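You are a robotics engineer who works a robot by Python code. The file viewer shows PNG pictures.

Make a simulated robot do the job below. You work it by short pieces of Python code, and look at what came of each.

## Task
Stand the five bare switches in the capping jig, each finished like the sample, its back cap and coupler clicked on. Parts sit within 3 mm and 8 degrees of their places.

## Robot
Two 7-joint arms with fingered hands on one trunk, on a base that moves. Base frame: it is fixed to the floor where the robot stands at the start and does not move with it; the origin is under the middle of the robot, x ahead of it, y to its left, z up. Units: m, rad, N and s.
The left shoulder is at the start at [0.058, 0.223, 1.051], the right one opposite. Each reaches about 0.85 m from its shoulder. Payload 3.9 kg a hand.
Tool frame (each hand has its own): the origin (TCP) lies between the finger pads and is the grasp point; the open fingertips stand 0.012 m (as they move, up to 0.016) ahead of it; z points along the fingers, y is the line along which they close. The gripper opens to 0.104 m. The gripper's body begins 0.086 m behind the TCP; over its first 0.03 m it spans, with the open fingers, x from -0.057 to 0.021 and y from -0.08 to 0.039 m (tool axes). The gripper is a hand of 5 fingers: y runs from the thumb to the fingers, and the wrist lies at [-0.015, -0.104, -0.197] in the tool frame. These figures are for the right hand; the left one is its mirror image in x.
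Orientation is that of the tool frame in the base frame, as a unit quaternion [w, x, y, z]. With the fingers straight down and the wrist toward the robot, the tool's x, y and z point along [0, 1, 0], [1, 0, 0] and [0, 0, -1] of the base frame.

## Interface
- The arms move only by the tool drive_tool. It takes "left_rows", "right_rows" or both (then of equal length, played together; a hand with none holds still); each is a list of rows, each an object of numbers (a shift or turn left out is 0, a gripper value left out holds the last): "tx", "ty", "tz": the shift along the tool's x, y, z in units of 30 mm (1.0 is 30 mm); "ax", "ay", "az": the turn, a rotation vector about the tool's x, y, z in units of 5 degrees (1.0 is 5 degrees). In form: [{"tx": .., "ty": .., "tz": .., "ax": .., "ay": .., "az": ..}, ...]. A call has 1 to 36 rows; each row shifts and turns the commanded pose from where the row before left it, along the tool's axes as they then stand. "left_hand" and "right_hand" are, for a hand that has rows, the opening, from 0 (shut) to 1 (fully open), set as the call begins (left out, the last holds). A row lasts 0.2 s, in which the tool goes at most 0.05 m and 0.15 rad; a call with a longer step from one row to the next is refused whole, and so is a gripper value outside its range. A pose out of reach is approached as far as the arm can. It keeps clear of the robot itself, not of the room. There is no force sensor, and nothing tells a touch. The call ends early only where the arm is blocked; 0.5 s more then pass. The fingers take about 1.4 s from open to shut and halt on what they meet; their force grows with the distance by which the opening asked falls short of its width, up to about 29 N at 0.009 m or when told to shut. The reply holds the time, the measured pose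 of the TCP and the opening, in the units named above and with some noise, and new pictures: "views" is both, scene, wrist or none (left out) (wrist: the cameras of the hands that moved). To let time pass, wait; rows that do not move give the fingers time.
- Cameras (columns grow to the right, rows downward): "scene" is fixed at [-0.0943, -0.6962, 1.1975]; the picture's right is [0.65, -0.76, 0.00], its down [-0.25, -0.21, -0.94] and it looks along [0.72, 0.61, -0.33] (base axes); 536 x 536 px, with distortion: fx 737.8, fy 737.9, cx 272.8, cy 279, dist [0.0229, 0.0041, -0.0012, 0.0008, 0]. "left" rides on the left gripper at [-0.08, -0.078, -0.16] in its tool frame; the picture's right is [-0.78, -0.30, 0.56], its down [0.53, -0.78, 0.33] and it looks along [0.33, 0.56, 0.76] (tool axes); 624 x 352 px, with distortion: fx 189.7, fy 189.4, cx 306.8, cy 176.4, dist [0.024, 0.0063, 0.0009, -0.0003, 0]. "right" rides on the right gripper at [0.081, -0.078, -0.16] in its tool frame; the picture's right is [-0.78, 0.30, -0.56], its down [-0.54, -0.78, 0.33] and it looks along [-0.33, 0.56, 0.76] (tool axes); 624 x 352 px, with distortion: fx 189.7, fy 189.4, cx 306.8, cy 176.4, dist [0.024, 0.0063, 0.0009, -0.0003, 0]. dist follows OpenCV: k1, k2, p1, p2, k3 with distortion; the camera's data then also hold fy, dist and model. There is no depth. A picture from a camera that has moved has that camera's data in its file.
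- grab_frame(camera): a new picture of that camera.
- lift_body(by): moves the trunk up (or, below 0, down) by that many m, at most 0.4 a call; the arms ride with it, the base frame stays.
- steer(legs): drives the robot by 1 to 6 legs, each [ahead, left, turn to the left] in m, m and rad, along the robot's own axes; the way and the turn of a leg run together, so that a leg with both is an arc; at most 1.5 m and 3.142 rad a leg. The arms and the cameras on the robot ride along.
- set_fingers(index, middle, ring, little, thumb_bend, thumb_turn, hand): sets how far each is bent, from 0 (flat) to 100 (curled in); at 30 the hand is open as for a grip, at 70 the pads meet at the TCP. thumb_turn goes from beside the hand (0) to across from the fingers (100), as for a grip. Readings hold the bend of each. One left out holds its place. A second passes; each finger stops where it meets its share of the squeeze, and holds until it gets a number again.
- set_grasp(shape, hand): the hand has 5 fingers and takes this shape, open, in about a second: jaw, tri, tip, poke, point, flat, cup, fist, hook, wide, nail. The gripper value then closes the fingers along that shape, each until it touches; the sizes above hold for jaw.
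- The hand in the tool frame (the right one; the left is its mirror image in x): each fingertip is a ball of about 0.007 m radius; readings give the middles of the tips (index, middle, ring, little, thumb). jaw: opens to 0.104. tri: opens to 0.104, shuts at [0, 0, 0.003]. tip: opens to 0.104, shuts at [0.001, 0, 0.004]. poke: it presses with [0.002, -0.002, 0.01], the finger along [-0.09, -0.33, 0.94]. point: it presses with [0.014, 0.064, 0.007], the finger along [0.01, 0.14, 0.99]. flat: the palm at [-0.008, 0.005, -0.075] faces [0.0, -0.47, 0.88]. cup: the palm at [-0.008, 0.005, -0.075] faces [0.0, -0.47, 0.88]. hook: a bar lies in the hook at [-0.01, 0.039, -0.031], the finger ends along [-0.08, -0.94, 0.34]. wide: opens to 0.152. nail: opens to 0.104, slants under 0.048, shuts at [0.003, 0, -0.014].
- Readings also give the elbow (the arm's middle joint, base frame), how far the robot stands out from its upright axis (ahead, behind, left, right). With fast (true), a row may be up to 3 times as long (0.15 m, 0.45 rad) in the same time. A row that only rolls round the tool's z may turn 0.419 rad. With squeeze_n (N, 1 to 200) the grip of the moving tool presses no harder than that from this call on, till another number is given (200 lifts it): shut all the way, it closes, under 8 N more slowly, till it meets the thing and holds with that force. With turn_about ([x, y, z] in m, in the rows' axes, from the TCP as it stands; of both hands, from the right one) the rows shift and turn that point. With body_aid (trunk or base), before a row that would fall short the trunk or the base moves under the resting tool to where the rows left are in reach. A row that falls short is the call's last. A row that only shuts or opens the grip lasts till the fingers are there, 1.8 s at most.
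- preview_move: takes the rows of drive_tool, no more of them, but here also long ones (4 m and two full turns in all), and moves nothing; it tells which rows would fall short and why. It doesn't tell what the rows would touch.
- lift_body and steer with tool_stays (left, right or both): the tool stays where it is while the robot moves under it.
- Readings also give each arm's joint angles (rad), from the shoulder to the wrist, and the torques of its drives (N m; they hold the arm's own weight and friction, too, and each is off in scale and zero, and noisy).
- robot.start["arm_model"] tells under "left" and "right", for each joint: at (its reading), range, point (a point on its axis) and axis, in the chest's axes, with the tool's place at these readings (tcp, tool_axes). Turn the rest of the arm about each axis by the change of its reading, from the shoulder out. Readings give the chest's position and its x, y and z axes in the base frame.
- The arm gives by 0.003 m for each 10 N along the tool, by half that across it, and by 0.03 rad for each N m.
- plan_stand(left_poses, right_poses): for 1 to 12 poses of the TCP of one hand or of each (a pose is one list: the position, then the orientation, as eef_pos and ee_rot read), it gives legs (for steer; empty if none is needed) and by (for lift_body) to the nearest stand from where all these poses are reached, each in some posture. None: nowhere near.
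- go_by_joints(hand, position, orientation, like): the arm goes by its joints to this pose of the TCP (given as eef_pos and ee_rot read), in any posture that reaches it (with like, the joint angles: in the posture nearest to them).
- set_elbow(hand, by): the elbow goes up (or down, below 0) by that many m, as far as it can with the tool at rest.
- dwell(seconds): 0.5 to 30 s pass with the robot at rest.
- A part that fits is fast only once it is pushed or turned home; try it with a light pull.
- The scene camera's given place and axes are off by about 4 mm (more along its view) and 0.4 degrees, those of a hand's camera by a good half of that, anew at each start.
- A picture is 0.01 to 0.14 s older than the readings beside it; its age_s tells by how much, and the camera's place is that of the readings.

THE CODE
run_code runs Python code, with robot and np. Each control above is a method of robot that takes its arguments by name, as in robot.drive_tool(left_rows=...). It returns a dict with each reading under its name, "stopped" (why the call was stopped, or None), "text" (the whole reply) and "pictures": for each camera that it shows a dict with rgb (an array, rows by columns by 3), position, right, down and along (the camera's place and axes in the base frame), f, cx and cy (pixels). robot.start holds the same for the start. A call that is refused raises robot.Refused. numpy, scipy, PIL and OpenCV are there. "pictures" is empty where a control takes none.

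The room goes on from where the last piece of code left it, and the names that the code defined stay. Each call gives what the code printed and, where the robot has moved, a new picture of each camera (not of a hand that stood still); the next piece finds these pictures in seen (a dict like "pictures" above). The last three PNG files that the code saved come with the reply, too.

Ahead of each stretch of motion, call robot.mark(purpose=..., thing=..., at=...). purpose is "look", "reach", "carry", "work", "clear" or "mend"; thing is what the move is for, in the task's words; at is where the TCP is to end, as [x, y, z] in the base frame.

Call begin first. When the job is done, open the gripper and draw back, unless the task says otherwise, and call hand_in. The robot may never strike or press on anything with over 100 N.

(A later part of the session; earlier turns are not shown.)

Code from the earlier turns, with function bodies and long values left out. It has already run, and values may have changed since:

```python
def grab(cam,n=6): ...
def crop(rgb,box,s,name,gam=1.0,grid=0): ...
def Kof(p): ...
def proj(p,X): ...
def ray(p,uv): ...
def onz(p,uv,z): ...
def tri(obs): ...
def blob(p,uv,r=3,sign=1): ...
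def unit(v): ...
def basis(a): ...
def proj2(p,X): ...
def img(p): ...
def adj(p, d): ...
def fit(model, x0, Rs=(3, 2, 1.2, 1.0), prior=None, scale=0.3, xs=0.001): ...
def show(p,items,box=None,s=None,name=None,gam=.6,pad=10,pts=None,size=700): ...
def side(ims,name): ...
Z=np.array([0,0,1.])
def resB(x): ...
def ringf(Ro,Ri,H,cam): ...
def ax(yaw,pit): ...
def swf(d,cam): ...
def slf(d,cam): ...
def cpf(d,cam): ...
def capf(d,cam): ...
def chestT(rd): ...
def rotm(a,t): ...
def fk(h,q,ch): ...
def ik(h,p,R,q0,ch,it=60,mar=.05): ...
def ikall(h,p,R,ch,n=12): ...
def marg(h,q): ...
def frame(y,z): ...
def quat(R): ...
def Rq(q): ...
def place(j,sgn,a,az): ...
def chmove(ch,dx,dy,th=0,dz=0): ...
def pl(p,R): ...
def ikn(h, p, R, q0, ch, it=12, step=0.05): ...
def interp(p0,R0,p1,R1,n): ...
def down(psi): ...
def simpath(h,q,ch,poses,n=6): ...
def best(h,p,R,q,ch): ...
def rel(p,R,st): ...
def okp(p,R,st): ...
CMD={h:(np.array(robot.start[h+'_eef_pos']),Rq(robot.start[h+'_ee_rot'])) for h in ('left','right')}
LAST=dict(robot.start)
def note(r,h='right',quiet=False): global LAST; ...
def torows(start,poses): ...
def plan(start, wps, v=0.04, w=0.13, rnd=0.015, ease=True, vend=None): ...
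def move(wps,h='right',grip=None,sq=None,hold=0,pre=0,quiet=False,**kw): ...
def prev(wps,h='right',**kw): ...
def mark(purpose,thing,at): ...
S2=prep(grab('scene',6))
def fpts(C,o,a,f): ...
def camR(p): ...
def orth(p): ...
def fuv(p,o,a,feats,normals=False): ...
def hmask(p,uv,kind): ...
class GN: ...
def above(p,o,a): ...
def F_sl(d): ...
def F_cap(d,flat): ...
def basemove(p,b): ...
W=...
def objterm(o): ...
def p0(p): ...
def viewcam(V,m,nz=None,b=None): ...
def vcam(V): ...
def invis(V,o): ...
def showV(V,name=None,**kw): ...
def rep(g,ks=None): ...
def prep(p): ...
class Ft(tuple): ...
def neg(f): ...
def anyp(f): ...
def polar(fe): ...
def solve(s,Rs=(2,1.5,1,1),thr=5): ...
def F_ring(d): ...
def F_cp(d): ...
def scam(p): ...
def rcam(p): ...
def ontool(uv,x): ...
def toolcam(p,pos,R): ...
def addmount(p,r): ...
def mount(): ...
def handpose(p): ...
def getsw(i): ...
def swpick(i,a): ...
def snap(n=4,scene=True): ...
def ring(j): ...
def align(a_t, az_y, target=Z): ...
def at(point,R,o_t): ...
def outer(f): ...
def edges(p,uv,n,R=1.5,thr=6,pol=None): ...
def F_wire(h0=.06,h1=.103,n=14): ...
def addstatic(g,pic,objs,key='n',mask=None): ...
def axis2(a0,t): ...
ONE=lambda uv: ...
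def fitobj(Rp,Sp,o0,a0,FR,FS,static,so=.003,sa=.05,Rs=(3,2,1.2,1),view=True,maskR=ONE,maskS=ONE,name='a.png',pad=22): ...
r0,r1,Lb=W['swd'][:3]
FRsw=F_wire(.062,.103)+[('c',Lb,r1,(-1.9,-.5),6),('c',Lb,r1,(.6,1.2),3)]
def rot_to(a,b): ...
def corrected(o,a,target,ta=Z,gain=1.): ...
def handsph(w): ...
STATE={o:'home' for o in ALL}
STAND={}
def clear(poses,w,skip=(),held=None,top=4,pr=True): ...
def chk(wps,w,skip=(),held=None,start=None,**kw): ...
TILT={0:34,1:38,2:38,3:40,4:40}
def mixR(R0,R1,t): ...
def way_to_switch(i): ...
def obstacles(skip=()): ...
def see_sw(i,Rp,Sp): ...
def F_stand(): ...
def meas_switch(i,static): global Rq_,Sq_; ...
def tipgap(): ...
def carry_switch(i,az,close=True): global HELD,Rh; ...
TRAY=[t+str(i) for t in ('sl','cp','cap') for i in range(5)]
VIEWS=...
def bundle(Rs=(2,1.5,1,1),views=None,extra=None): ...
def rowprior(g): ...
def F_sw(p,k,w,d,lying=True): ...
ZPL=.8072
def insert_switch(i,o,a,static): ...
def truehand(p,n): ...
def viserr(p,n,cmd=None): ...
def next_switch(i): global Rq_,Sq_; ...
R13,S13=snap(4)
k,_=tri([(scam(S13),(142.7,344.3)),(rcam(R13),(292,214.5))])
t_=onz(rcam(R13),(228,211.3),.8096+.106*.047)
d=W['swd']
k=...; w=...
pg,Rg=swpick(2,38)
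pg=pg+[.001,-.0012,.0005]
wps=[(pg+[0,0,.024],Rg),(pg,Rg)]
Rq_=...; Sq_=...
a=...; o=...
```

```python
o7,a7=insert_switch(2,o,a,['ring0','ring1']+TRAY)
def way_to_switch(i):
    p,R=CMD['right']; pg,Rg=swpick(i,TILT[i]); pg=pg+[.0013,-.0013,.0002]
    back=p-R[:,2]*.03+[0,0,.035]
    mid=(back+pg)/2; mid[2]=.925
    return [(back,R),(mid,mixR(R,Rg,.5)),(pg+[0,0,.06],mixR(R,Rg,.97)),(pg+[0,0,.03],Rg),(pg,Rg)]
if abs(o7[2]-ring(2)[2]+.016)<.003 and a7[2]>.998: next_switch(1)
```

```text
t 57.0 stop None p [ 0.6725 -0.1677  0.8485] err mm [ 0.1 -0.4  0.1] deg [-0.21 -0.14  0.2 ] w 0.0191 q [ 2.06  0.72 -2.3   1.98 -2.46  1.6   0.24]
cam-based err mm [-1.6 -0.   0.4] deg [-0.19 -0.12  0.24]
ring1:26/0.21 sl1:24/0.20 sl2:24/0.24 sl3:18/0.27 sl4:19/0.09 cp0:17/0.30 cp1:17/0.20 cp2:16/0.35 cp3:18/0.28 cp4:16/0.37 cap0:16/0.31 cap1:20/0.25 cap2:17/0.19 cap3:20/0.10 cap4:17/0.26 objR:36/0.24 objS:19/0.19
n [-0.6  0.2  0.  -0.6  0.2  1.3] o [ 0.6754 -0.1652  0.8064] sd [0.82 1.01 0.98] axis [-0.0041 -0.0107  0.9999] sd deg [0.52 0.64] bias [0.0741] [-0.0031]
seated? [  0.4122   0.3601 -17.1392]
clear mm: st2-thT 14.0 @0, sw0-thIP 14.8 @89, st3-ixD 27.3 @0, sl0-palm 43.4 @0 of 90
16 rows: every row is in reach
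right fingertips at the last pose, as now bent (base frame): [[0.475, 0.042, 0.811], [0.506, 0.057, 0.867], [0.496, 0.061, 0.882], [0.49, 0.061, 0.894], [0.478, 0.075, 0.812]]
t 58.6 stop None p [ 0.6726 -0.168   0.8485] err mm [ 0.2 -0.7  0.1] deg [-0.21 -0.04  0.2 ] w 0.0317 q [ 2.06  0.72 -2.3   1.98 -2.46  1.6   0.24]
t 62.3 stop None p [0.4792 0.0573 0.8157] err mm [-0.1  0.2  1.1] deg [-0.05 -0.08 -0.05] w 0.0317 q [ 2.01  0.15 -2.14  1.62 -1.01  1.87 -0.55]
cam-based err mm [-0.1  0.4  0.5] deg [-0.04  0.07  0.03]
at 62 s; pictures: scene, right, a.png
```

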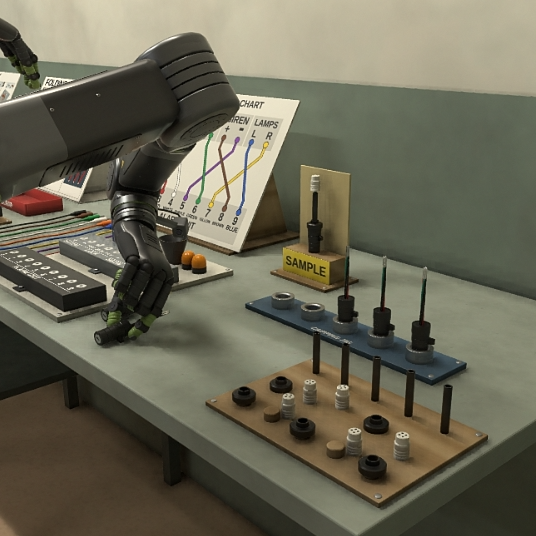

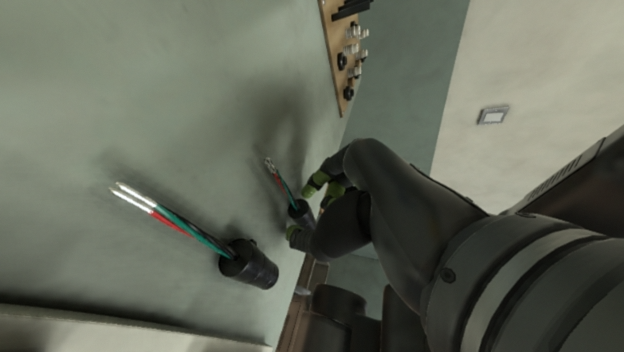

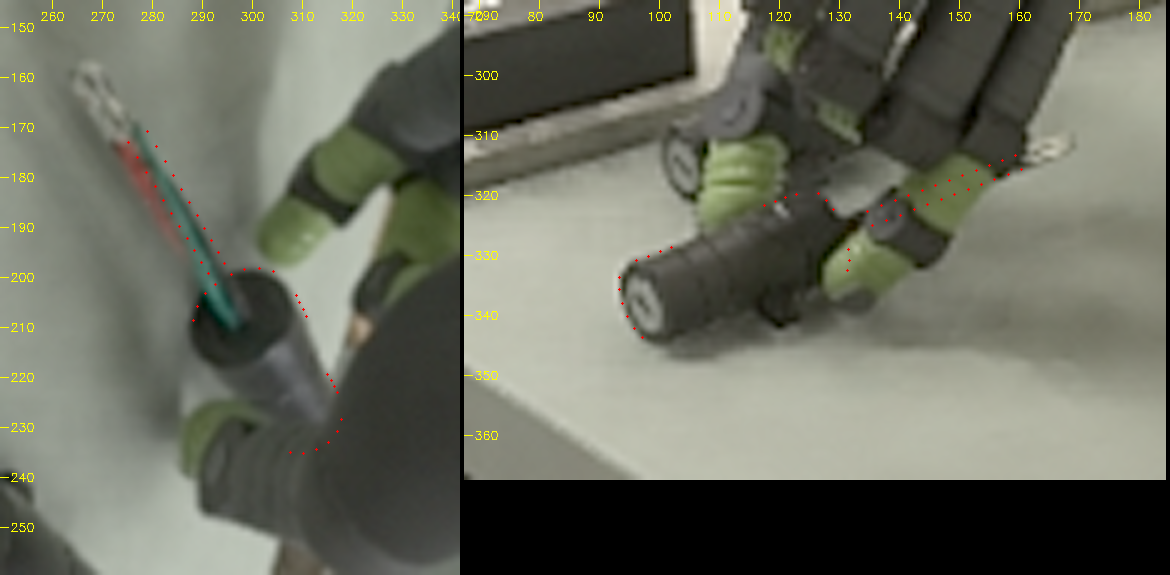

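```python
move([],grip=0,sq=7,hold=1); print(LAST['right_fingertips'])
if carry_switch(1,-98,False): o,a=meas_switch(1,['ring0']+TRAY); print(viserr(Rq_,fitobj.g.x['n'])); VIEWS.append(dict(n='R14',p=Rq_,k='R',pre=0,obj=['ring0']+TRAY))
```

```text
t 63.5 stop None p [0.4804 0.0575 0.8152] err mm [1.1 0.4 0.6] deg [-0.05 -0.08 -0.05] w 0.0207 q [ 2.01  0.15 -2.14  1.62 -1.01  1.87 -0.55]
[[0.0, 0.0154, 0.0033], [-0.0079, -0.0033, -0.0498], [-0.0245, -0.0067, -0.0582], [-0.0358, -0.0085, -0.0633], [0.0008, -0.0183, 0.0022]]
tips 0.0337 [ 0.0004 -0.0014  0.0027]
clear mm: ring1-held 7.0 @86, table-held 22.7 @0, st2-ixP 24.4 @86, sw0-thIP 35.6 @0 of 87
16 rows: every row is in reach
right fingertips at the last pose, as now bent (base frame): [[0.681, -0.121, 0.847], [0.636, -0.096, 0.874], [0.62, -0.09, 0.866], [0.609, -0.087, 0.861], [0.684, -0.088, 0.848]]
t 67.0 stop None p [ 0.6796 -0.1046  0.8768] err mm [-0.4  0.5  0.6] deg [-0.45 -0.17  0.26] w 0.0178 q [ 2.13  0.54 -2.31  1.99 -2.32  1.64  0.31]
cam-based err mm [-1.8 -0.3 -0.6] deg [-0.47 -0.08  0.31]
ring0:26/0.19 sl0:17/0.24 sl1:19/0.26 sl2:18/0.25 sl3:15/0.11 sl4:19/0.10 cp0:16/0.37 cp1:16/0.17 cp2:16/0.37 cp3:17/0.27 cp4:18/0.26 cap0:18/0.27 cap1:20/0.20 cap2:19/0.23 cap3:20/0.17 cap4:17/0.18 objR:37/0.27 objS:28/0.46
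n [-0.8 -0.4  0.2 -0.3 -0.   2.3] o [ 0.684  -0.1052  0.8326] sd [0.33 0.27 0.43] axis [-0.0105  0.0115  0.9999] sd deg [0.25 0.26] bias [0.0935] [0.0592]
key - ring [ 0.8392 -1.1582  9.086 ] in hand [-0.0319 -0.0004  0.0299] [ 0.7806 -0.0099 -0.625 ]
(array([-0.9, -0.5, -0.2]), array([-0.41, -0.16,  0.22]))
at 67 s; pictures: scene, right, a.png
```

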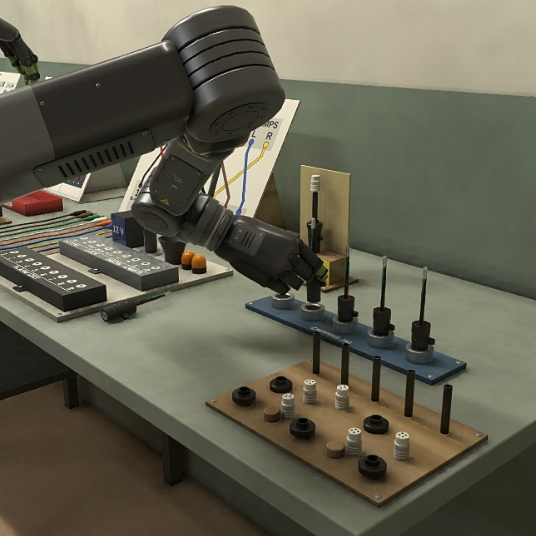

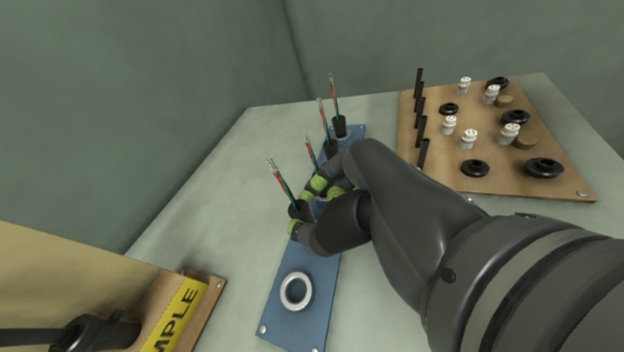

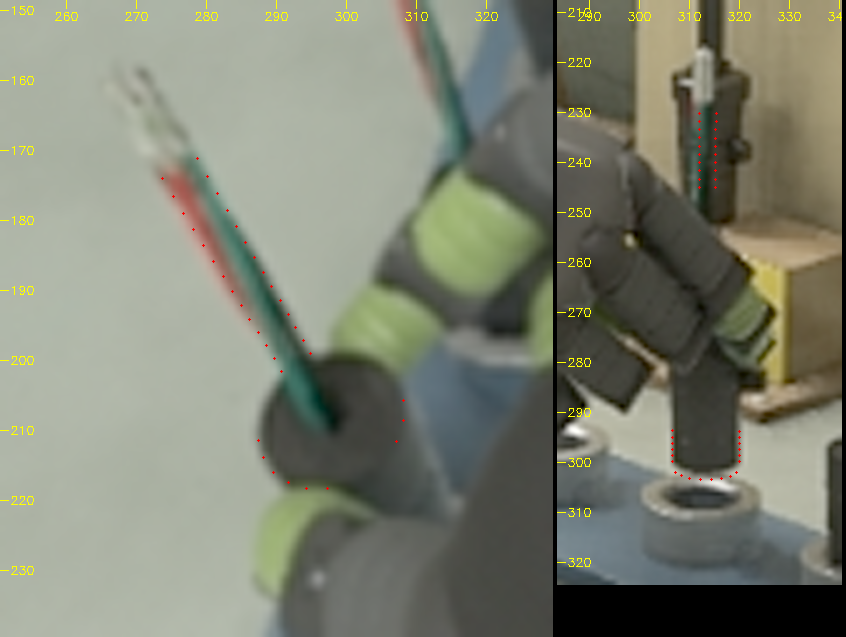

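```python
FS2=[('l',.002,r0,.011,r0,6),('c',0,r0,'near',8),neg(('l',.108,.002,.117,.002,6))]
o,a=fitobj(Rq_,Sq_,o+[0,0,.0015],a,FRsw,FS2,['ring0']+TRAY,Rs=(2,1.5,1,1)); print((o-ring(1))*1000)
```

```text
ring0:26/0.19 sl0:17/0.24 sl1:19/0.26 sl2:18/0.25 sl3:15/0.11 sl4:19/0.10 cp0:16/0.37 cp1:16/0.17 cp2:16/0.37 cp3:17/0.27 cp4:18/0.26 cap0:18/0.27 cap1:20/0.20 cap2:19/0.23 cap3:20/0.17 cap4:17/0.18 objR:37/0.26 objS:32/0.44
n [-0.8 -0.4  0.2 -0.3 -0.   2.3] o [ 0.684  -0.1053  0.8332] sd [0.32 0.27 0.41] axis [-0.0162  0.0193  0.9997] sd deg [0.22 0.2 ] bias [0.0742] [0.1468]
[ 0.8779 -1.24    9.6281]
at 67 s; pictures: a.png
```

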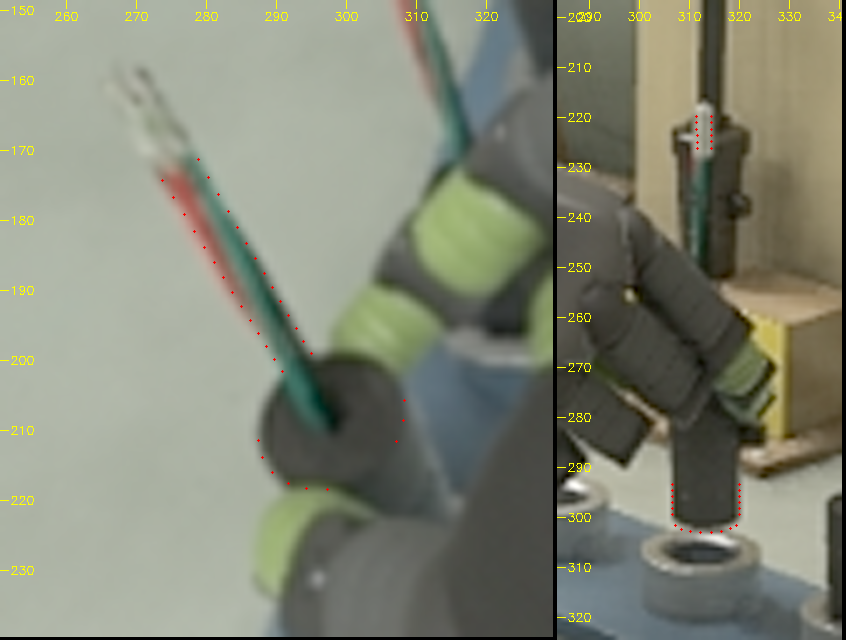

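```python
def insert_switch(i,o,a,static,FS=None):
    pc,Rc_=corrected(o,a,ring(i))
    move([(pc+[0,0,.004],Rc_),(pc+[0,0,-.016],Rc_)],v=.007,rnd=.003)
    Rp,Sp=snap(3)
    o7,a7=fitobj(Rp,Sp,ring(i)-[0,0,.016],Z,FRsw,FS or F_wire(.082,.103,10),static,pad=45,so=.002)
    print('seated?',(o7-ring(i))*1000); return o7,a7
o7,a7=insert_switch(1,o+[0,0,.0005],a,['ring0']+TRAY,[neg(('l',.108,.002,.117,.002,6))])
STAND[1]='bare'
for T in (30,33,36):
    TILT[0]=T; wps=way_to_switch(0); po=plan(CMD['right'],wps,rnd=.025,v=.005,w=.02,ease=False); c=clear(po[6:],.031,skip=('sw0','table'),top=6)
```

```text
t 68.6 stop None p [ 0.6789 -0.1054  0.8503] err mm [-0.9 -0.7  0.2] deg [-0.46 -0.15  0.25] w 0.0171 q [ 2.08  0.53 -2.32  1.97 -2.34  1.61  0.34]
cam-based err mm [-0.8  0.5  1.3] deg [-0.46 -0.12  0.32]
ring0:26/0.20 sl0:24/0.20 sl1:23/0.41 sl2:14/0.14 sl3:15/0.17 sl4:19/0.13 cp0:17/0.27 cp1:17/0.25 cp2:14/0.33 cp3:17/0.23 cp4:16/0.30 cap0:17/0.27 cap1:20/0.19 cap2:18/0.30 cap3:20/0.28 cap4:18/0.31 objR:35/0.25 objS:12/0.09
n [ 0.6 -0.3  0.9  0.3  0.2  1. ] o [ 0.6842 -0.1035  0.8079] sd [0.97 1.14 1.28] axis [-0.0193 -0.0126  0.9997] sd deg [0.52 0.6 ] bias [0.0968] [0.4461]
seated? [  1.08     0.6159 -15.6653]
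clear mm: alarm-thIP 4.4 @81, st1-thT 14.9 @0, st2-ixD 27.5 @0, ring1-ixT 49.7 @0, ring2-ixT 53.7 @0, horn-cam 54.2 @81 of 82
clear mm: alarm-thIP 4.7 @84, st1-thT 14.9 @0, st2-ixD 27.5 @0, horn-cam 45.4 @84, ring1-ixT 49.5 @0, lamp-cam 51.5 @84 of 85
clear mm: alarm-thD 4.9 @86, st1-thT 14.9 @0, st2-ixD 27.5 @0, horn-cam 36.7 @86, lamp-cam 42.5 @86, ring1-ixT 49.7 @0 of 87
at 69 s; pictures: scene, right, a.png
```

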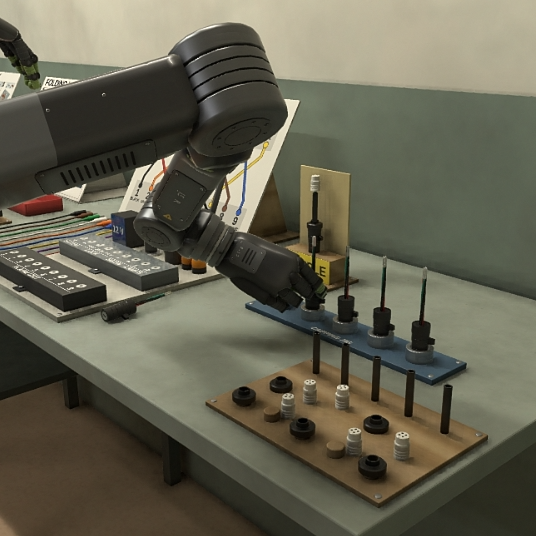

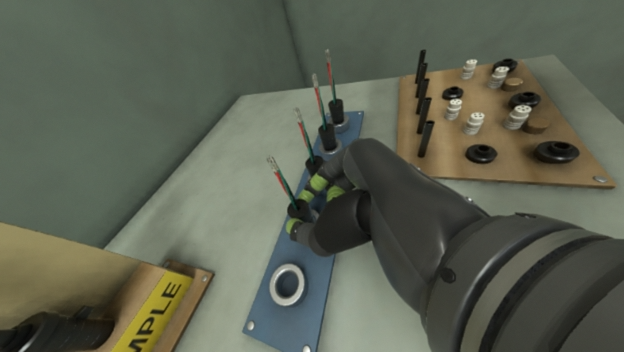

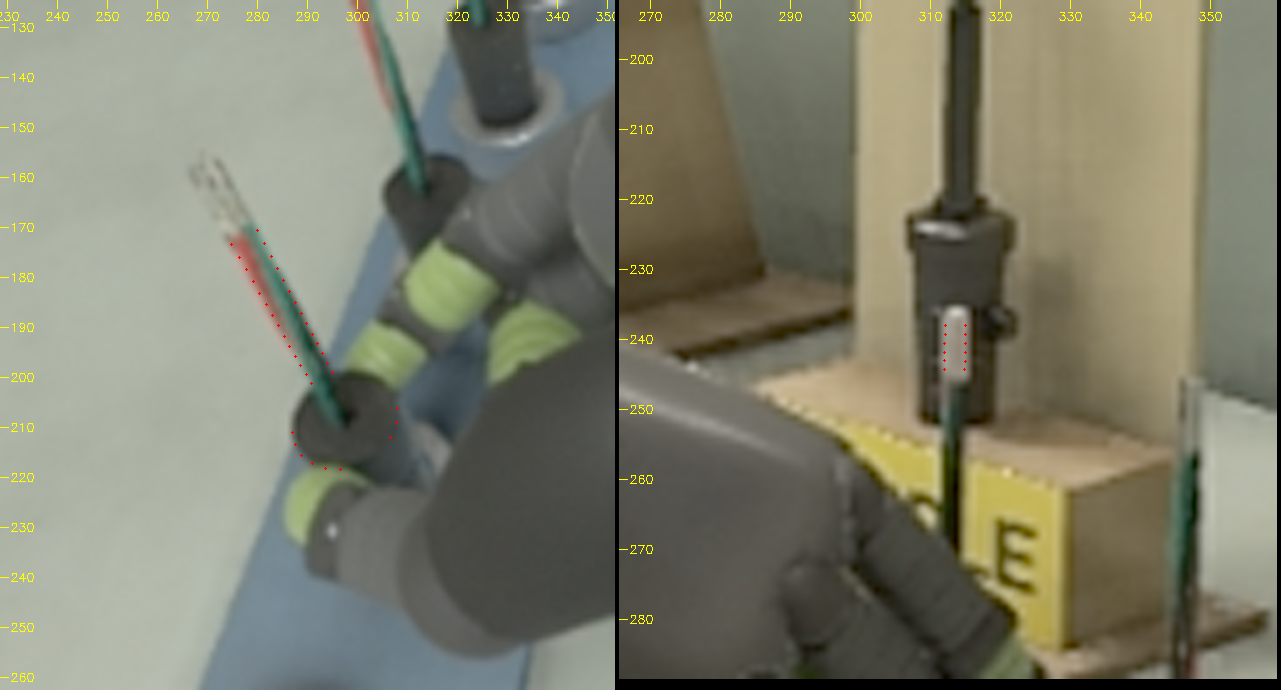

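```python
TILT[0]=34
def way_to_switch(i):
    p,R=CMD['right']; pg,Rg=swpick(i,TILT[i]); pg=pg+[.0007,-.001,.0002]
    back=p-R[:,2]*.03+[0,0,.035]
    mid=(back+pg)/2; mid[2]=.925
    return [(back,R),(mid,mixR(R,Rg,.5)),(pg+[0,0,.06],mixR(R,Rg,.97)),(pg+[0,0,.03],Rg),(pg,Rg)]
next_switch(0)
```

```text
clear mm: alarm-thD 3.9 @85, st1-thT 15.3 @0, st2-ixD 27.1 @0, horn-cam 42.5 @85 of 86
15 rows: every row is in reach
right fingertips at the last pose, as now bent (base frame): [[0.532, 0.102, 0.811], [0.558, 0.117, 0.869], [0.547, 0.121, 0.883], [0.54, 0.122, 0.895], [0.536, 0.135, 0.811]]
t 70.4 stop None p [ 0.679  -0.1052  0.8503] err mm [-0.8 -0.5  0.2] deg [-0.35 -0.16  0.3 ] w 0.0292 q [ 2.08  0.53 -2.31  1.97 -2.34  1.61  0.34]
t 73.8 stop None p [0.5342 0.1174 0.8158] err mm [-0.8  0.5  1.1] deg [-0.29 -0.14  0.08] w 0.0292 q [ 1.93 -0.03 -2.06  1.29 -1.06  1.97 -0.58]
cam-based err mm [-0.9  0.9  0.8] deg [-0.26 -0.18  0.  ]
at 74 s; pictures: scene, right, a.png
```

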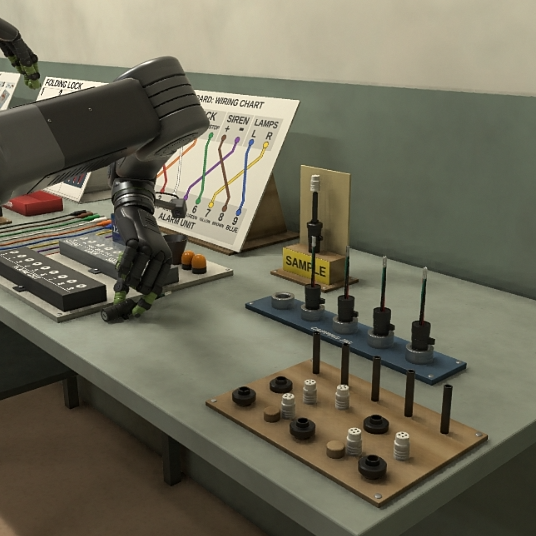

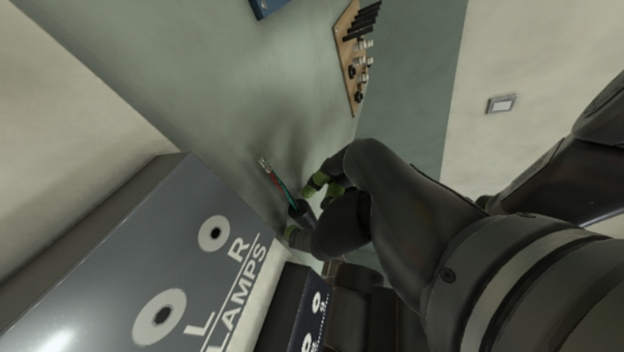

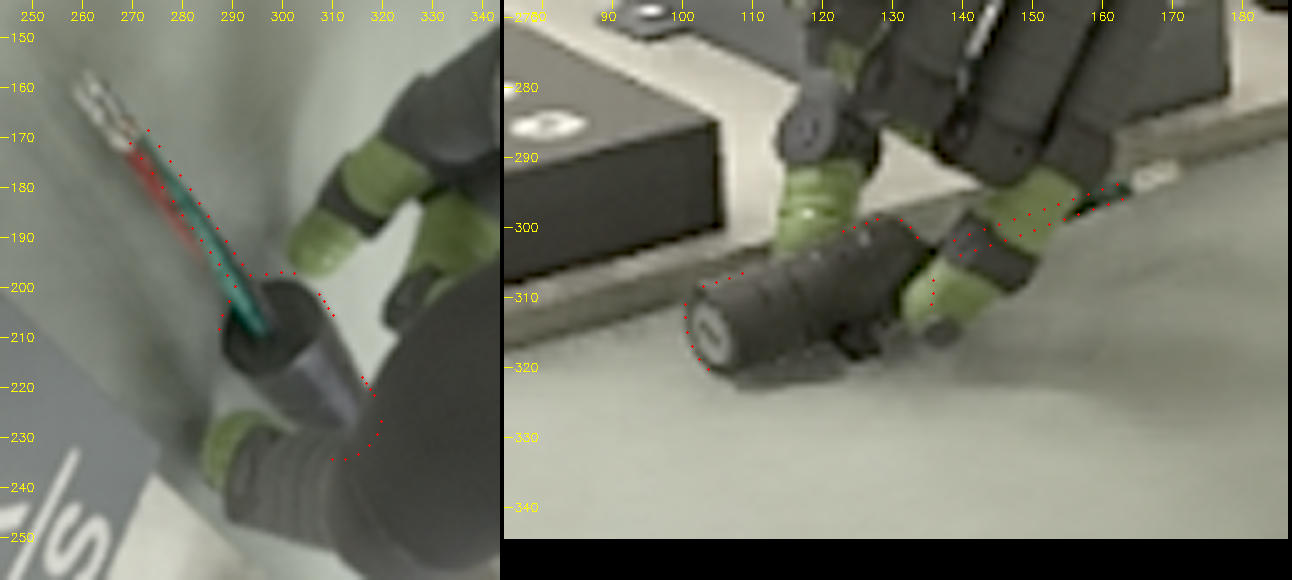

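```python
move([],grip=0,sq=7,hold=1); print(LAST['right_fingertips'])
if carry_switch(0,-95,False): o,a=meas_switch(0,TRAY); print(viserr(Rq_,fitobj.g.x['n'])); R15=Rq_
```

```text
t 75.2 stop None p [0.5342 0.1174 0.816 ] err mm [-0.8  0.5  1.3] deg [-0.29 -0.14  0.08] w 0.0173 q [ 1.93 -0.03 -2.06  1.3  -1.06  1.96 -0.58]
[[0.0004, 0.0137, 0.0044], [-0.0093, -0.0042, -0.0532], [-0.0257, -0.0064, -0.0604], [-0.0349, -0.0085, -0.0671], [-0.0008, -0.0193, 0.003]]
tips 0.033 [-0.0002 -0.0028  0.0037]
clear mm: ring0-held 7.0 @86, alarm-thT 20.0 @0, st1-ixP 22.5 @85, table-held 22.7 @0 of 87
16 rows: every row is in reach
right fingertips at the last pose, as now bent (base frame): [[0.69, -0.059, 0.847], [0.639, -0.036, 0.871], [0.624, -0.032, 0.862], [0.613, -0.03, 0.857], [0.692, -0.026, 0.847]]
t 78.7 stop None p [ 0.6871 -0.0463  0.8765] err mm [-0.9 -1.4  1.2] deg [ 0.07 -0.01 -0.02] w 0.0167 q [ 2.14  0.35 -2.33  1.97 -2.27  1.65  0.46]
cam-based err mm [-1.7  0.1  1.2] deg [ 0.07 -0.05 -0.14]
sl0:21/0.14 sl1:15/0.17 sl2:16/0.26 sl3:12/0.27 sl4:18/0.12 cp0:15/0.29 cp1:19/0.25 cp2:14/0.20 cp3:19/0.19 cp4:18/0.35 cap0:17/0.27 cap1:20/0.17 cap2:19/0.22 cap3:19/0.13 cap4:17/0.24 objR:34/0.29 objS:39/0.41
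n [-0.3 -0.6  0.1  0.   0.1 -0.6] o [ 0.6908 -0.0443  0.8358] sd [0.4  0.34 0.35] axis [0.0034 0.0325 0.9995] sd deg [0.28 0.24] bias [-0.006] [-0.0335]
key - ring [-0.5763 -1.6476 12.2613] in hand [-0.0313 -0.0008  0.0244] [ 0.8289 -0.0327 -0.5584]
(array([-1.5, -0.4,  1.6]), array([ 0.05, -0.03, -0.12]))
at 79 s; pictures: scene, right, a.png
```

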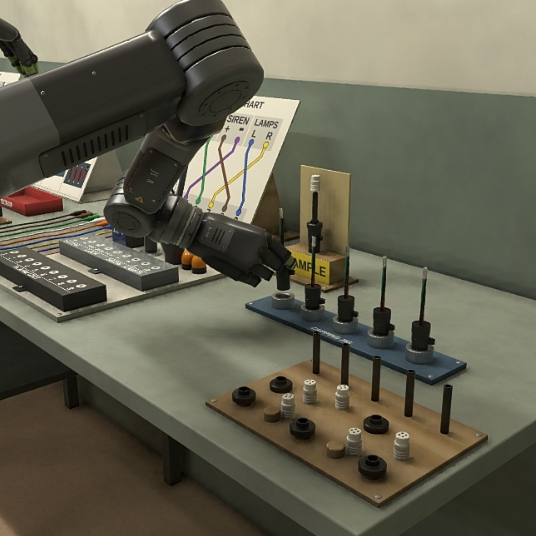

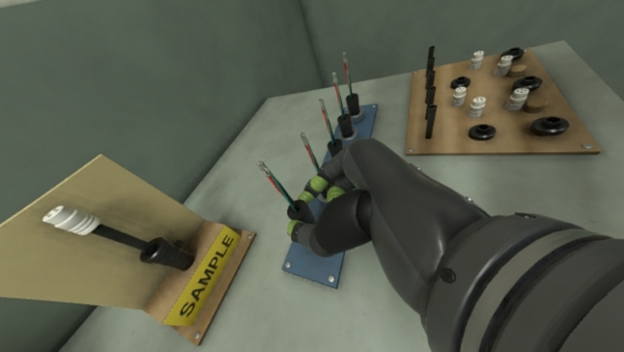

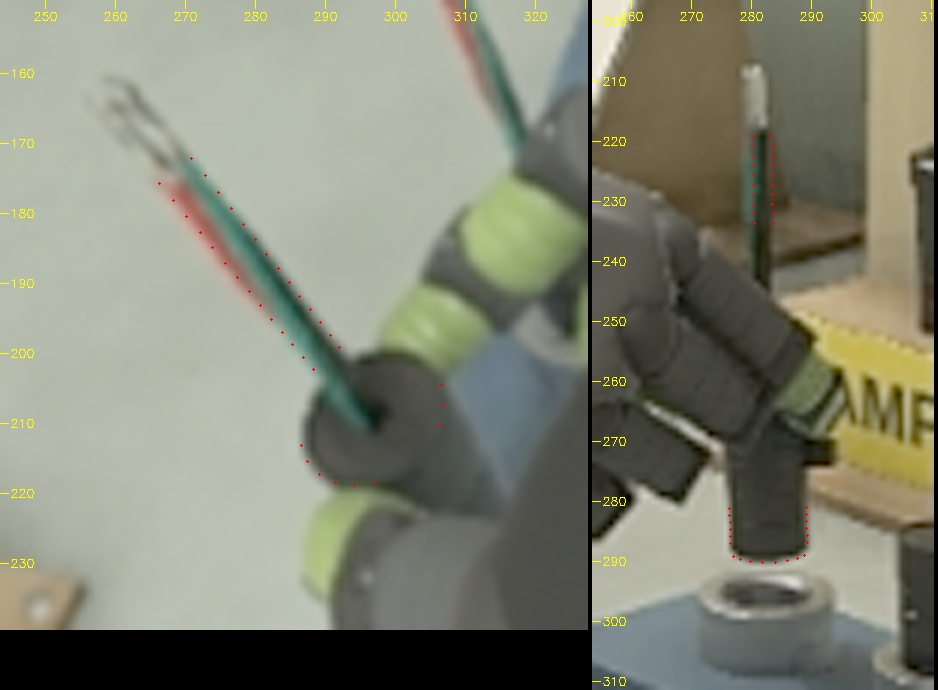

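```python
o,a=fitobj(Rq_,Sq_,o,a+[-.005,.008,0],FRsw,FS2,TRAY,Rs=(2,1.5,1,1)); print((o-ring(0))*1000)
crop(R15['rgb'],(35,195,205,285),9,'b.png',.5,10)
```

```text
sl0:21/0.14 sl1:15/0.17 sl2:16/0.26 sl3:12/0.27 sl4:18/0.12 cp0:15/0.29 cp1:19/0.25 cp2:14/0.20 cp3:19/0.19 cp4:18/0.34 cap0:17/0.27 cap1:20/0.17 cap2:19/0.21 cap3:19/0.13 cap4:17/0.24 objR:34/0.25 objS:32/0.14
n [-0.3 -0.6  0.2  0.   0.1 -0.6] o [ 0.6909 -0.0444  0.836 ] sd [0.39 0.33 0.33] axis [-0.0058  0.0415  0.9991] sd deg [0.23 0.2 ] bias [-0.0037] [0.0799]
[-0.5219 -1.7282 12.4757]
at 79 s; pictures: a.png, b.png
```

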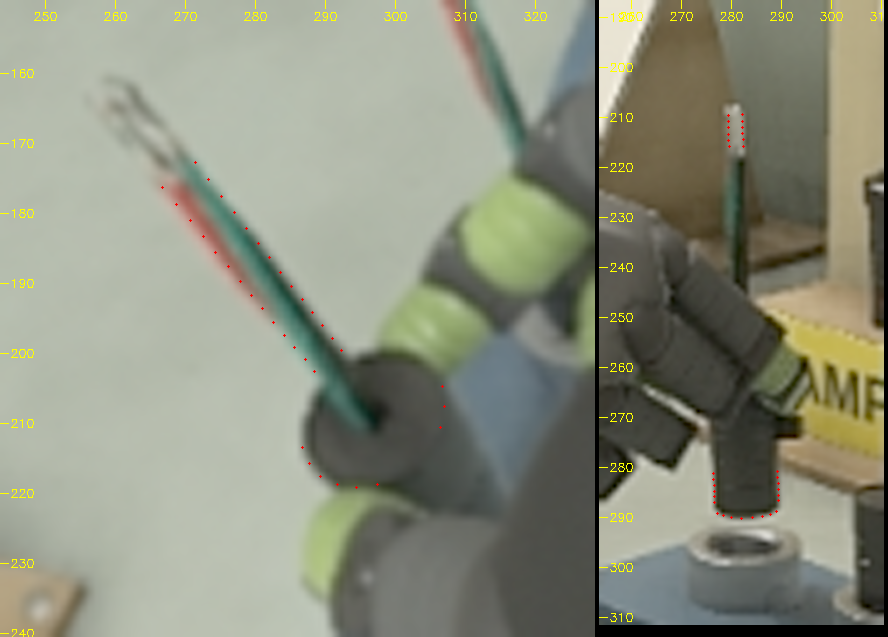

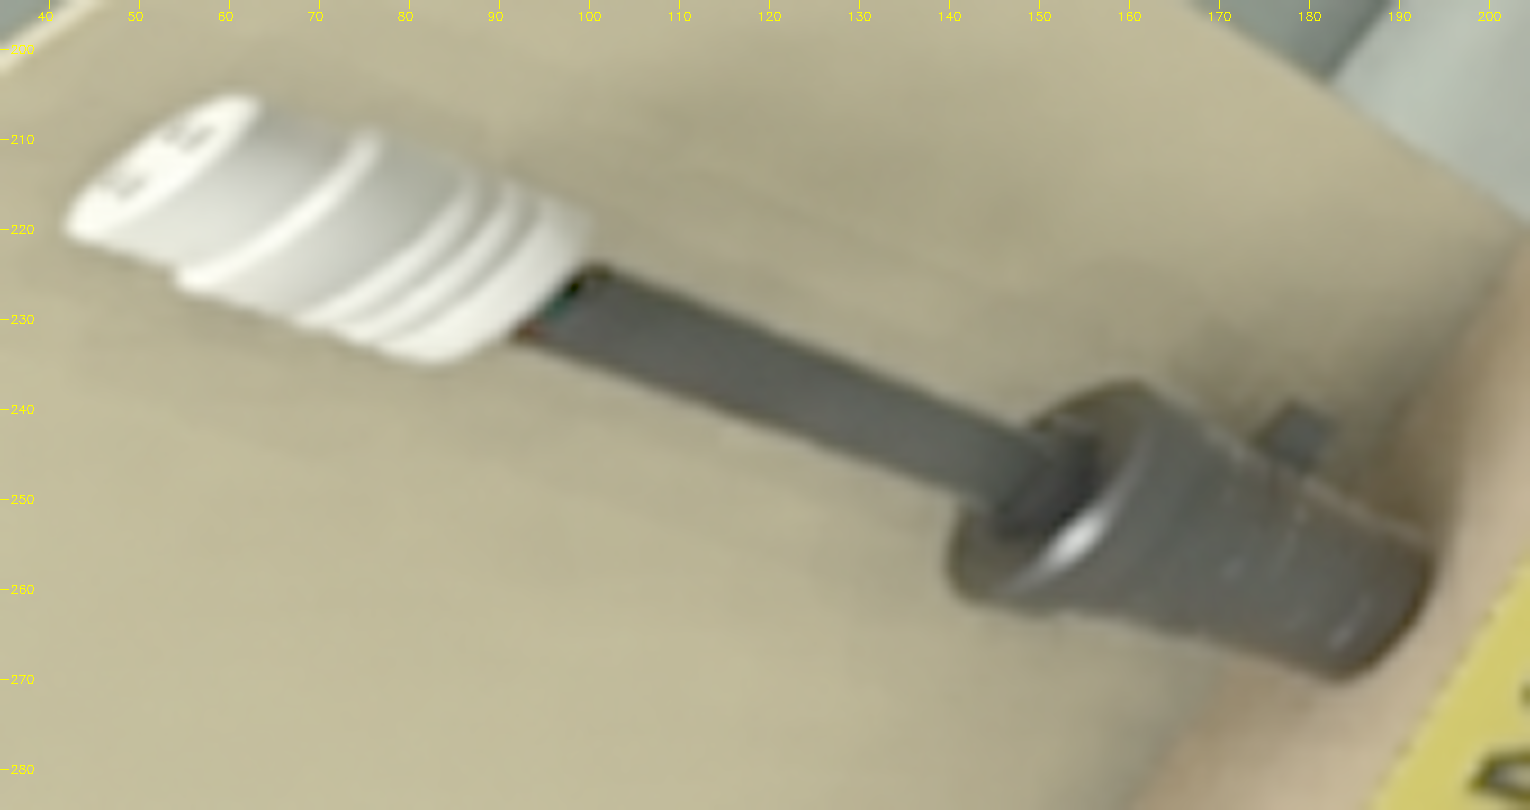

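```python
n15=fitobj.g.x['n'].copy()
o7,a7=insert_switch(0,o,a,TRAY,[neg(('l',.108,.002,.117,.002,6))])
c15=adj(R15,W['R']+n15); cS=scam(S2)
top,res=tri([(c15,(52.3,213)),(cS,(315,175.2))]); print('sample top',top,res)
def Fsmp(d):
    zc,zk,zs=d # cap skirt bottom, coupler bottom, coupler top above key end
    return [('l',.002,r0,.011,r0,4),('c',0,r0,'near',6),('l',.06,.0042,.095,.0042,12),('l',zc+.001,.013,zc+.005,.013,3),('c',zc+.0065,.013,(1.8,2.3),3),('c',zc+.0065,.013,(-2.3,-1.8),3),neg(('c',zs,.0062,'far',8)),neg(('c',zk,.0074,(.6,1.3),3)),neg(('c',zk,.0074,(-1.3,-.6),3)),neg(('c',zk,.0074,(-.4,.4),3))]
g=GN(); g.var('o',top-[0,0,.127],.004); g.var('d',[.042,.103,.127],.003)
for c,k in ((c15,'R'),(cS,'S')): g.edge(['o','d'],lambda o,d,c=c:(c,o,Z,Fsmp(d)),k,mask=ONE)
g.solve((3,2,1.5,1,1)); rep(g); SMP=dict(g.x)
side([show(c15,[(g.x['o'],Z,Fsmp(g.x['d']))],size=1100),show(cS,[(g.x['o'],Z,Fsmp(g.x['d']))],size=900)],'b.png')
```

```text
t 80.5 stop None p [ 0.6879 -0.0451  0.8487] err mm [-0.9 -0.3  1.9] deg [-0.13 -0.07 -0.18] w 0.0135 q [ 2.08  0.35 -2.33  1.95 -2.31  1.62  0.5 ]
cam-based err mm [-2.4  0.3  2.6] deg [-0.08 -0.11 -0.11]
sl0:22/0.16 sl1:15/0.16 sl2:16/0.22 sl3:10/0.19 sl4:18/0.12 cp0:17/0.33 cp1:19/0.30 cp2:16/0.37 cp3:19/0.28 cp4:18/0.35 cap0:16/0.29 cap1:20/0.13 cap2:17/0.23 cap3:19/0.19 cap4:17/0.29 objR:36/0.27 objS:12/0.11
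n [-0.4  0.   0.8  0.2 -0.1  1. ] o [ 0.6918 -0.0422  0.8076] sd [1.17 1.04 1.24] axis [-0.0062 -0.0161  0.9999] sd deg [0.61 0.54] bias [0.0485] [0.4473]
seated? [  0.4216   0.4233 -15.9213]
sample top [0.8391 0.014  0.9731] [-0.1292 -0.163  -0.0962  0.553 ]
o [839.9  13.7 847.3] [0.2 0.1 0.3]
d [ 41.1 101.7 125.9] [0.3 0.3 0.3]
at 80 s; pictures: scene, right, a.png, b.png
```

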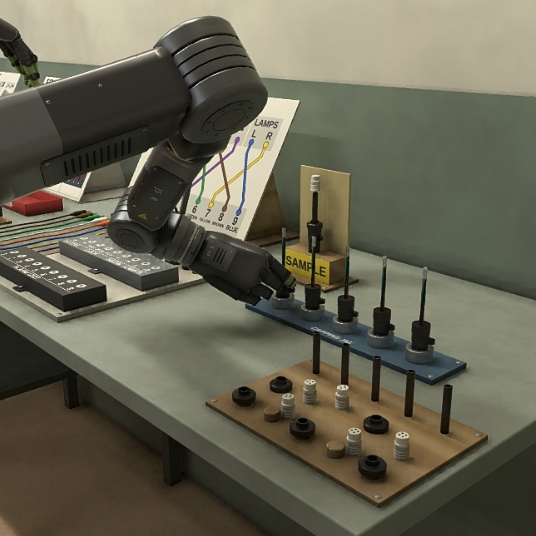

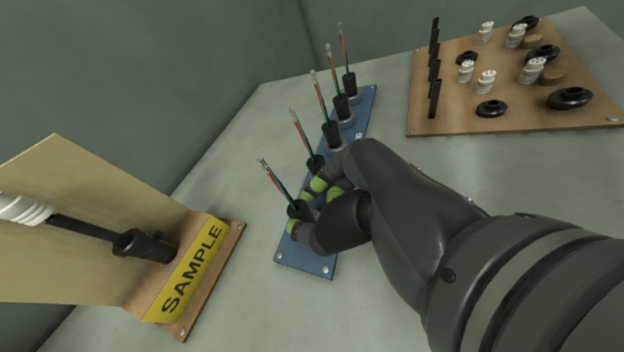

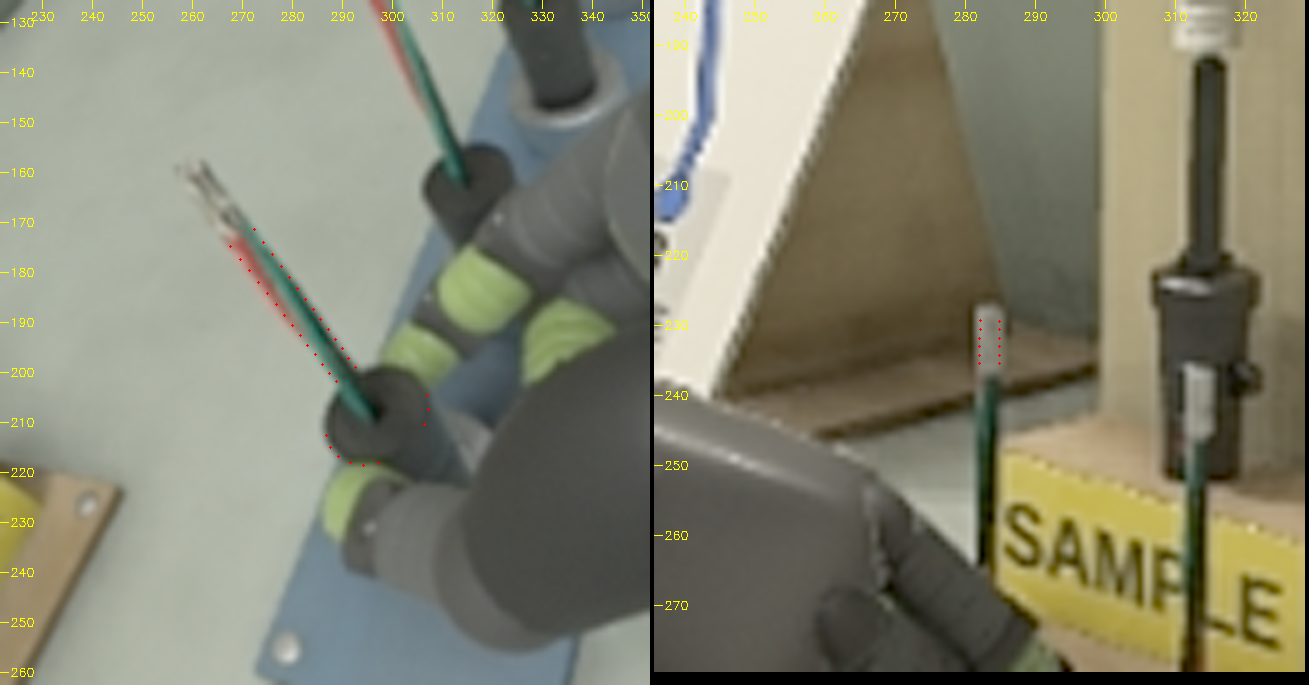

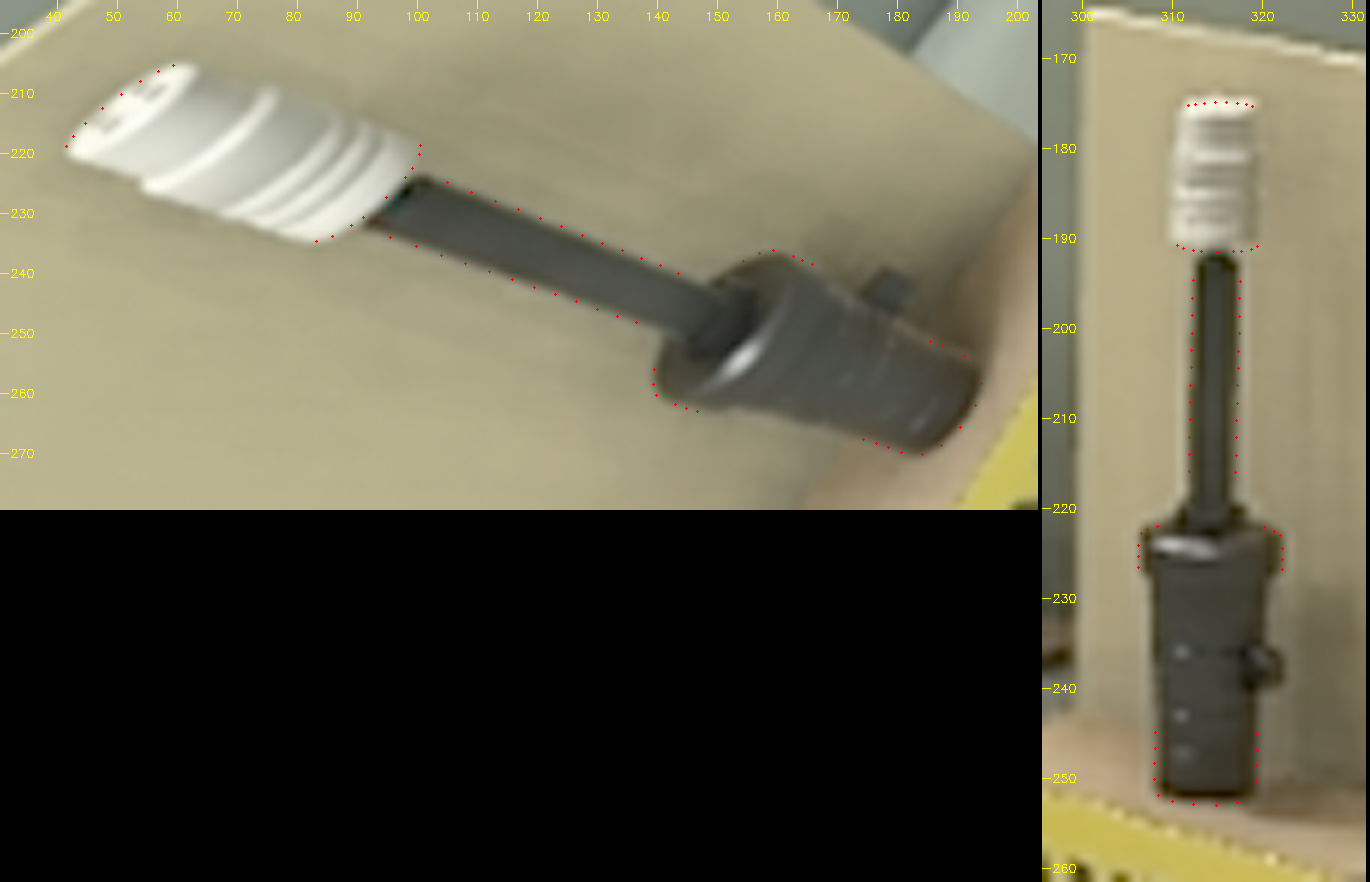

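```python
ZTR=.806; STAND[0]='bare'
def lean(psi,l): return down(psi)@rotm(np.array([0,1.,0]),np.radians(l))
print(lean(0,14).T@Z)
BZ=.0036
def gpose(G,psi,l): R=lean(psi,l); return np.asarray(G)-R[:,2]*BZ,R
def capG(i): return np.r_[W['cap%d'%i],max(W['zcap'][i%2]-.0088,ZTR+.0072)]
def slG(i): return np.r_[W['sl%d'%i],W['zs'][0]-.006]
def cpG(i): return np.r_[W['cp%d'%i],W['zc'][0]-.006]
CH=chestT(LAST); qT=np.array([1.3,1.1,-1.04,1.67,1.2,-1.22,.3])
sv=dict(STATE)
for caps,sl,cp in [(0,0,1),(2,1,0),(1,2,2),(4,3,3),(3,4,4)]:
    for o,G,l,w in [('cap%d'%caps,capG(caps),14,.036),('sl%d'%sl,slG(sl),5,.02),('cp%d'%cp,cpG(cp),-8,.025)]:
        out=[]
        for psi in (-50,-30,-10,10,30,50):
            p,R=gpose(G,psi,l); c=clear([(p+[0,0,h],R) for h in (0,.01,.02,.04)],w,skip=(o,'table'),pr=False); out.append('%d:%4.1f/%.2f'%(psi,c*1000,best('right',p,R,qT,CH)[0]))
        print(o,' '.join(out)); STATE[o]='gone'
STATE.update(sv)
for j in (0,2,3):
    out=[]
    for psi in (-30,-10,10,30):
        p,R=gpose(np.r_[W['ring%d'%j],ZPL+.045],psi,14); c=clear([(p+[0,0,h],R) for h in (0,.01,.02,.04,.06)],.036,skip=('st%d'%j,),pr=False); out.append('%d:%4.1f/%.2f/%.2f'%(psi,c*1000,best('right',p,R,qT,CH)[0],best('right',p+[0,0,.13],R,qT,CH)[0]))
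    print(j,out)
```

```text
[ 0.2419  0.     -0.9703]
cap0 -50: 4.9/-0.01 -30: 3.7/0.05 -10: 8.9/0.18 10:10.4/0.33 30:11.2/0.48 50: 9.3/0.63
sl0 -50:18.5/0.33 -30:21.2/0.35 -10:25.3/0.42 10:26.1/0.55 30:23.0/0.70 50:15.1/0.72
cp1 -50: 1.9/0.15 -30: 1.9/0.12 -10: 1.9/0.16 10: 3.1/0.25 30: 7.1/0.38 50: 4.1/0.52
cap2 -50: 6.3/0.17 -30: 4.2/0.29 -10: 9.9/0.44 10:12.9/0.61 30:16.6/0.61 50: 9.5/0.55
sl1 -50:18.5/0.40 -30:21.2/0.43 -10:25.3/0.52 10:26.1/0.66 30:23.0/0.82 50:15.0/0.67
cp0 -50: 4.2/0.27 -30:10.4/0.23 -10:17.1/0.26 10:21.5/0.34 30:19.2/0.46 50:13.5/0.61
cap1 -50:22.6/0.12 -30:18.4/0.20 -10:13.4/0.32 10:20.2/0.48 30:20.3/0.65 50:25.7/0.73
sl2 -50:18.5/0.48 -30:20.2/0.53 -10:21.0/0.64 10:23.7/0.79 30:23.0/0.81 50:15.1/0.61
cp2 -50:20.0/0.37 -30:20.5/0.35 -10:23.9/0.38 10:22.8/0.47 30:24.4/0.60 50:19.5/0.76
cap4 -50:15.9/0.45 -30: 4.6/0.55 -10:-4.9/0.63 10:-3.4/0.63 30: 2.5/0.53 50:-5.5/0.49
sl3 -50:18.5/0.58 -30:21.2/0.65 -10:25.3/0.77 10:26.1/0.94 30:23.1/0.73 50:15.1/0.53
cp3 -50: 1.9/0.33 -30: 1.9/0.34 -10: 2.1/0.41 10: 4.7/0.53 30: 8.8/0.67 50:12.2/0.65
cap3 -50: 8.9/0.45 -30:11.8/0.57 -10: 8.7/0.73 10:-0.1/0.68 30: 1.2/0.74 50: 2.8/0.50
sl4 -50:47.4/0.71 -30:43.6/0.79 -10:42.1/0.91 10:43.4/0.91 30:46.6/0.65 50:51.3/0.45
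cp4 -50:26.0/0.50 -30:28.2/0.52 -10:33.7/0.59 10:41.1/0.71 30:48.1/0.76 50:45.6/0.60
0 ['-30:-13.8/0.66/0.61', '-10:-4.5/0.71/0.72', '10: 2.2/0.84/0.78', '30: 8.6/0.90/0.73']
2 ['-30:-13.7/0.71/0.65', '-10:-4.5/0.81/0.73', '10: 2.1/0.92/0.73', '30: 8.7/0.79/0.63']
3 ['-30:-13.7/0.79/0.66', '-10:-4.5/0.92/0.72', '10: 2.1/0.89/0.68', '30: 8.7/0.72/0.56']
at 80 s; pictures: none, as the robot has not moved
```

```python
import itertools
PS=(-5,10,25,40); LE={'cap':10,'sl':5,'cp':-8}; OP={'cap':.036,'sl':.02,'cp':.025}; GF={'cap':capG,'sl':slG,'cp':cpG}
def pair(o,psi):
    t=o[:-1]; p,R=gpose(GF[t](int(o[-1])),psi,LE[t]); Pn,Rr,N=handsph(OP[t]); X=np.array([p+[0,0,h]+Pn@R.T for h in (0,.01,.02,.04)]); out={}
    for x,y,r,tp,nm in obstacles((o,))[0]:
        dr=np.hypot(X[...,0]-x,X[...,1]-y)-r; dz=X[...,2]-tp; d=(np.where((dr>0)&(dz>0),np.hypot(dr,dz),np.maximum(dr,dz))-Rr).min()
        if d<.02: out[nm]=min(out.get(nm,1),d)
    return out
PC={(o,psi):pair(o,psi) for o in TRAY for psi in PS}
res=[]
for pc in itertools.permutations(range(5)):
  for pk in itertools.permutations(range(5)):
    gone=set(); sc=[]; ch=[]
    for j in range(5):
        for o in ('cap%d'%pc[j],'sl%d'%j,'cp%d'%pk[j]):
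            pref=25 if o[:3]=='cap' else 10
            b=max((min([.012]+[d for n,d in PC[o,psi].items() if n not in gone])-abs(psi-pref)*2e-5,psi) for psi in PS); sc.append(b[0]); ch.append((o,b[1],round(b[0]*1000,1))); gone.add(o)
    res.append((min(sc)+.2*np.mean(sc),ch))
res.sort(key=lambda v:-v[0])
for v in res[:4]: print(v)
```

```text
(np.float64(0.010857741149558089), [('cap0', 25, 12.0), ('sl0', 10, 12.0), ('cp4', 40, 11.4), ('cap2', 10, 11.7), ('sl1', 10, 12.0), ('cp1', 40, np.float64(8.6)), ('cap1', 25, 12.0), ('sl2', 10, 12.0), ('cp0', 10, 12.0), ('cap4', 10, 11.7), ('sl3', 10, 12.0), ('cp3', 40, np.float64(10.3)), ('cap3', -5, np.float64(9.6)), ('sl4', 10, 12.0), ('cp2', 10, 12.0)])
(np.float64(0.010857741149558089), [('cap0', 25, 12.0), ('sl0', 10, 12.0), ('cp4', 40, 11.4), ('cap2', 10, 11.7), ('sl1', 10, 12.0), ('cp1', 40, np.float64(8.6)), ('cap1', 25, 12.0), ('sl2', 10, 12.0), ('cp2', 10, 12.0), ('cap4', 10, 11.7), ('sl3', 10, 12.0), ('cp3', 40, np.float64(10.3)), ('cap3', -5, np.float64(9.6)), ('sl4', 10, 12.0), ('cp0', 10, 12.0)])
(np.float64(0.010857741149558089), [('cap0', 25, 12.0), ('sl0', 10, 12.0), ('cp4', 40, 11.4), ('cap2', 10, 11.7), ('sl1', 10, 12.0), ('cp1', 40, np.float64(8.6)), ('cap4', 10, 11.7), ('sl2', 10, 12.0), ('cp0', 10, 12.0), ('cap1', 25, 12.0), ('sl3', 10, 12.0), ('cp3', 40, np.float64(10.3)), ('cap3', -5, np.float64(9.6)), ('sl4', 10, 12.0), ('cp2', 10, 12.0)])
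(np.float64(0.010857741149558089), [('cap0', 25, 12.0), ('sl0', 10, 12.0), ('cp4', 40, 11.4), ('cap2', 10, 11.7), ('sl1', 10, 12.0), ('cp1', 40, np.float64(8.6)), ('cap4', 10, 11.7), ('sl2', 10, 12.0), ('cp2', 10, 12.0), ('cap1', 25, 12.0), ('sl3', 10, 12.0), ('cp3', 40, np.float64(10.3)), ('cap3', -5, np.float64(9.6)), ('sl4', 10, 12.0), ('cp0', 10, 12.0)])
at 80 s; pictures: none, as the robot has not moved
```

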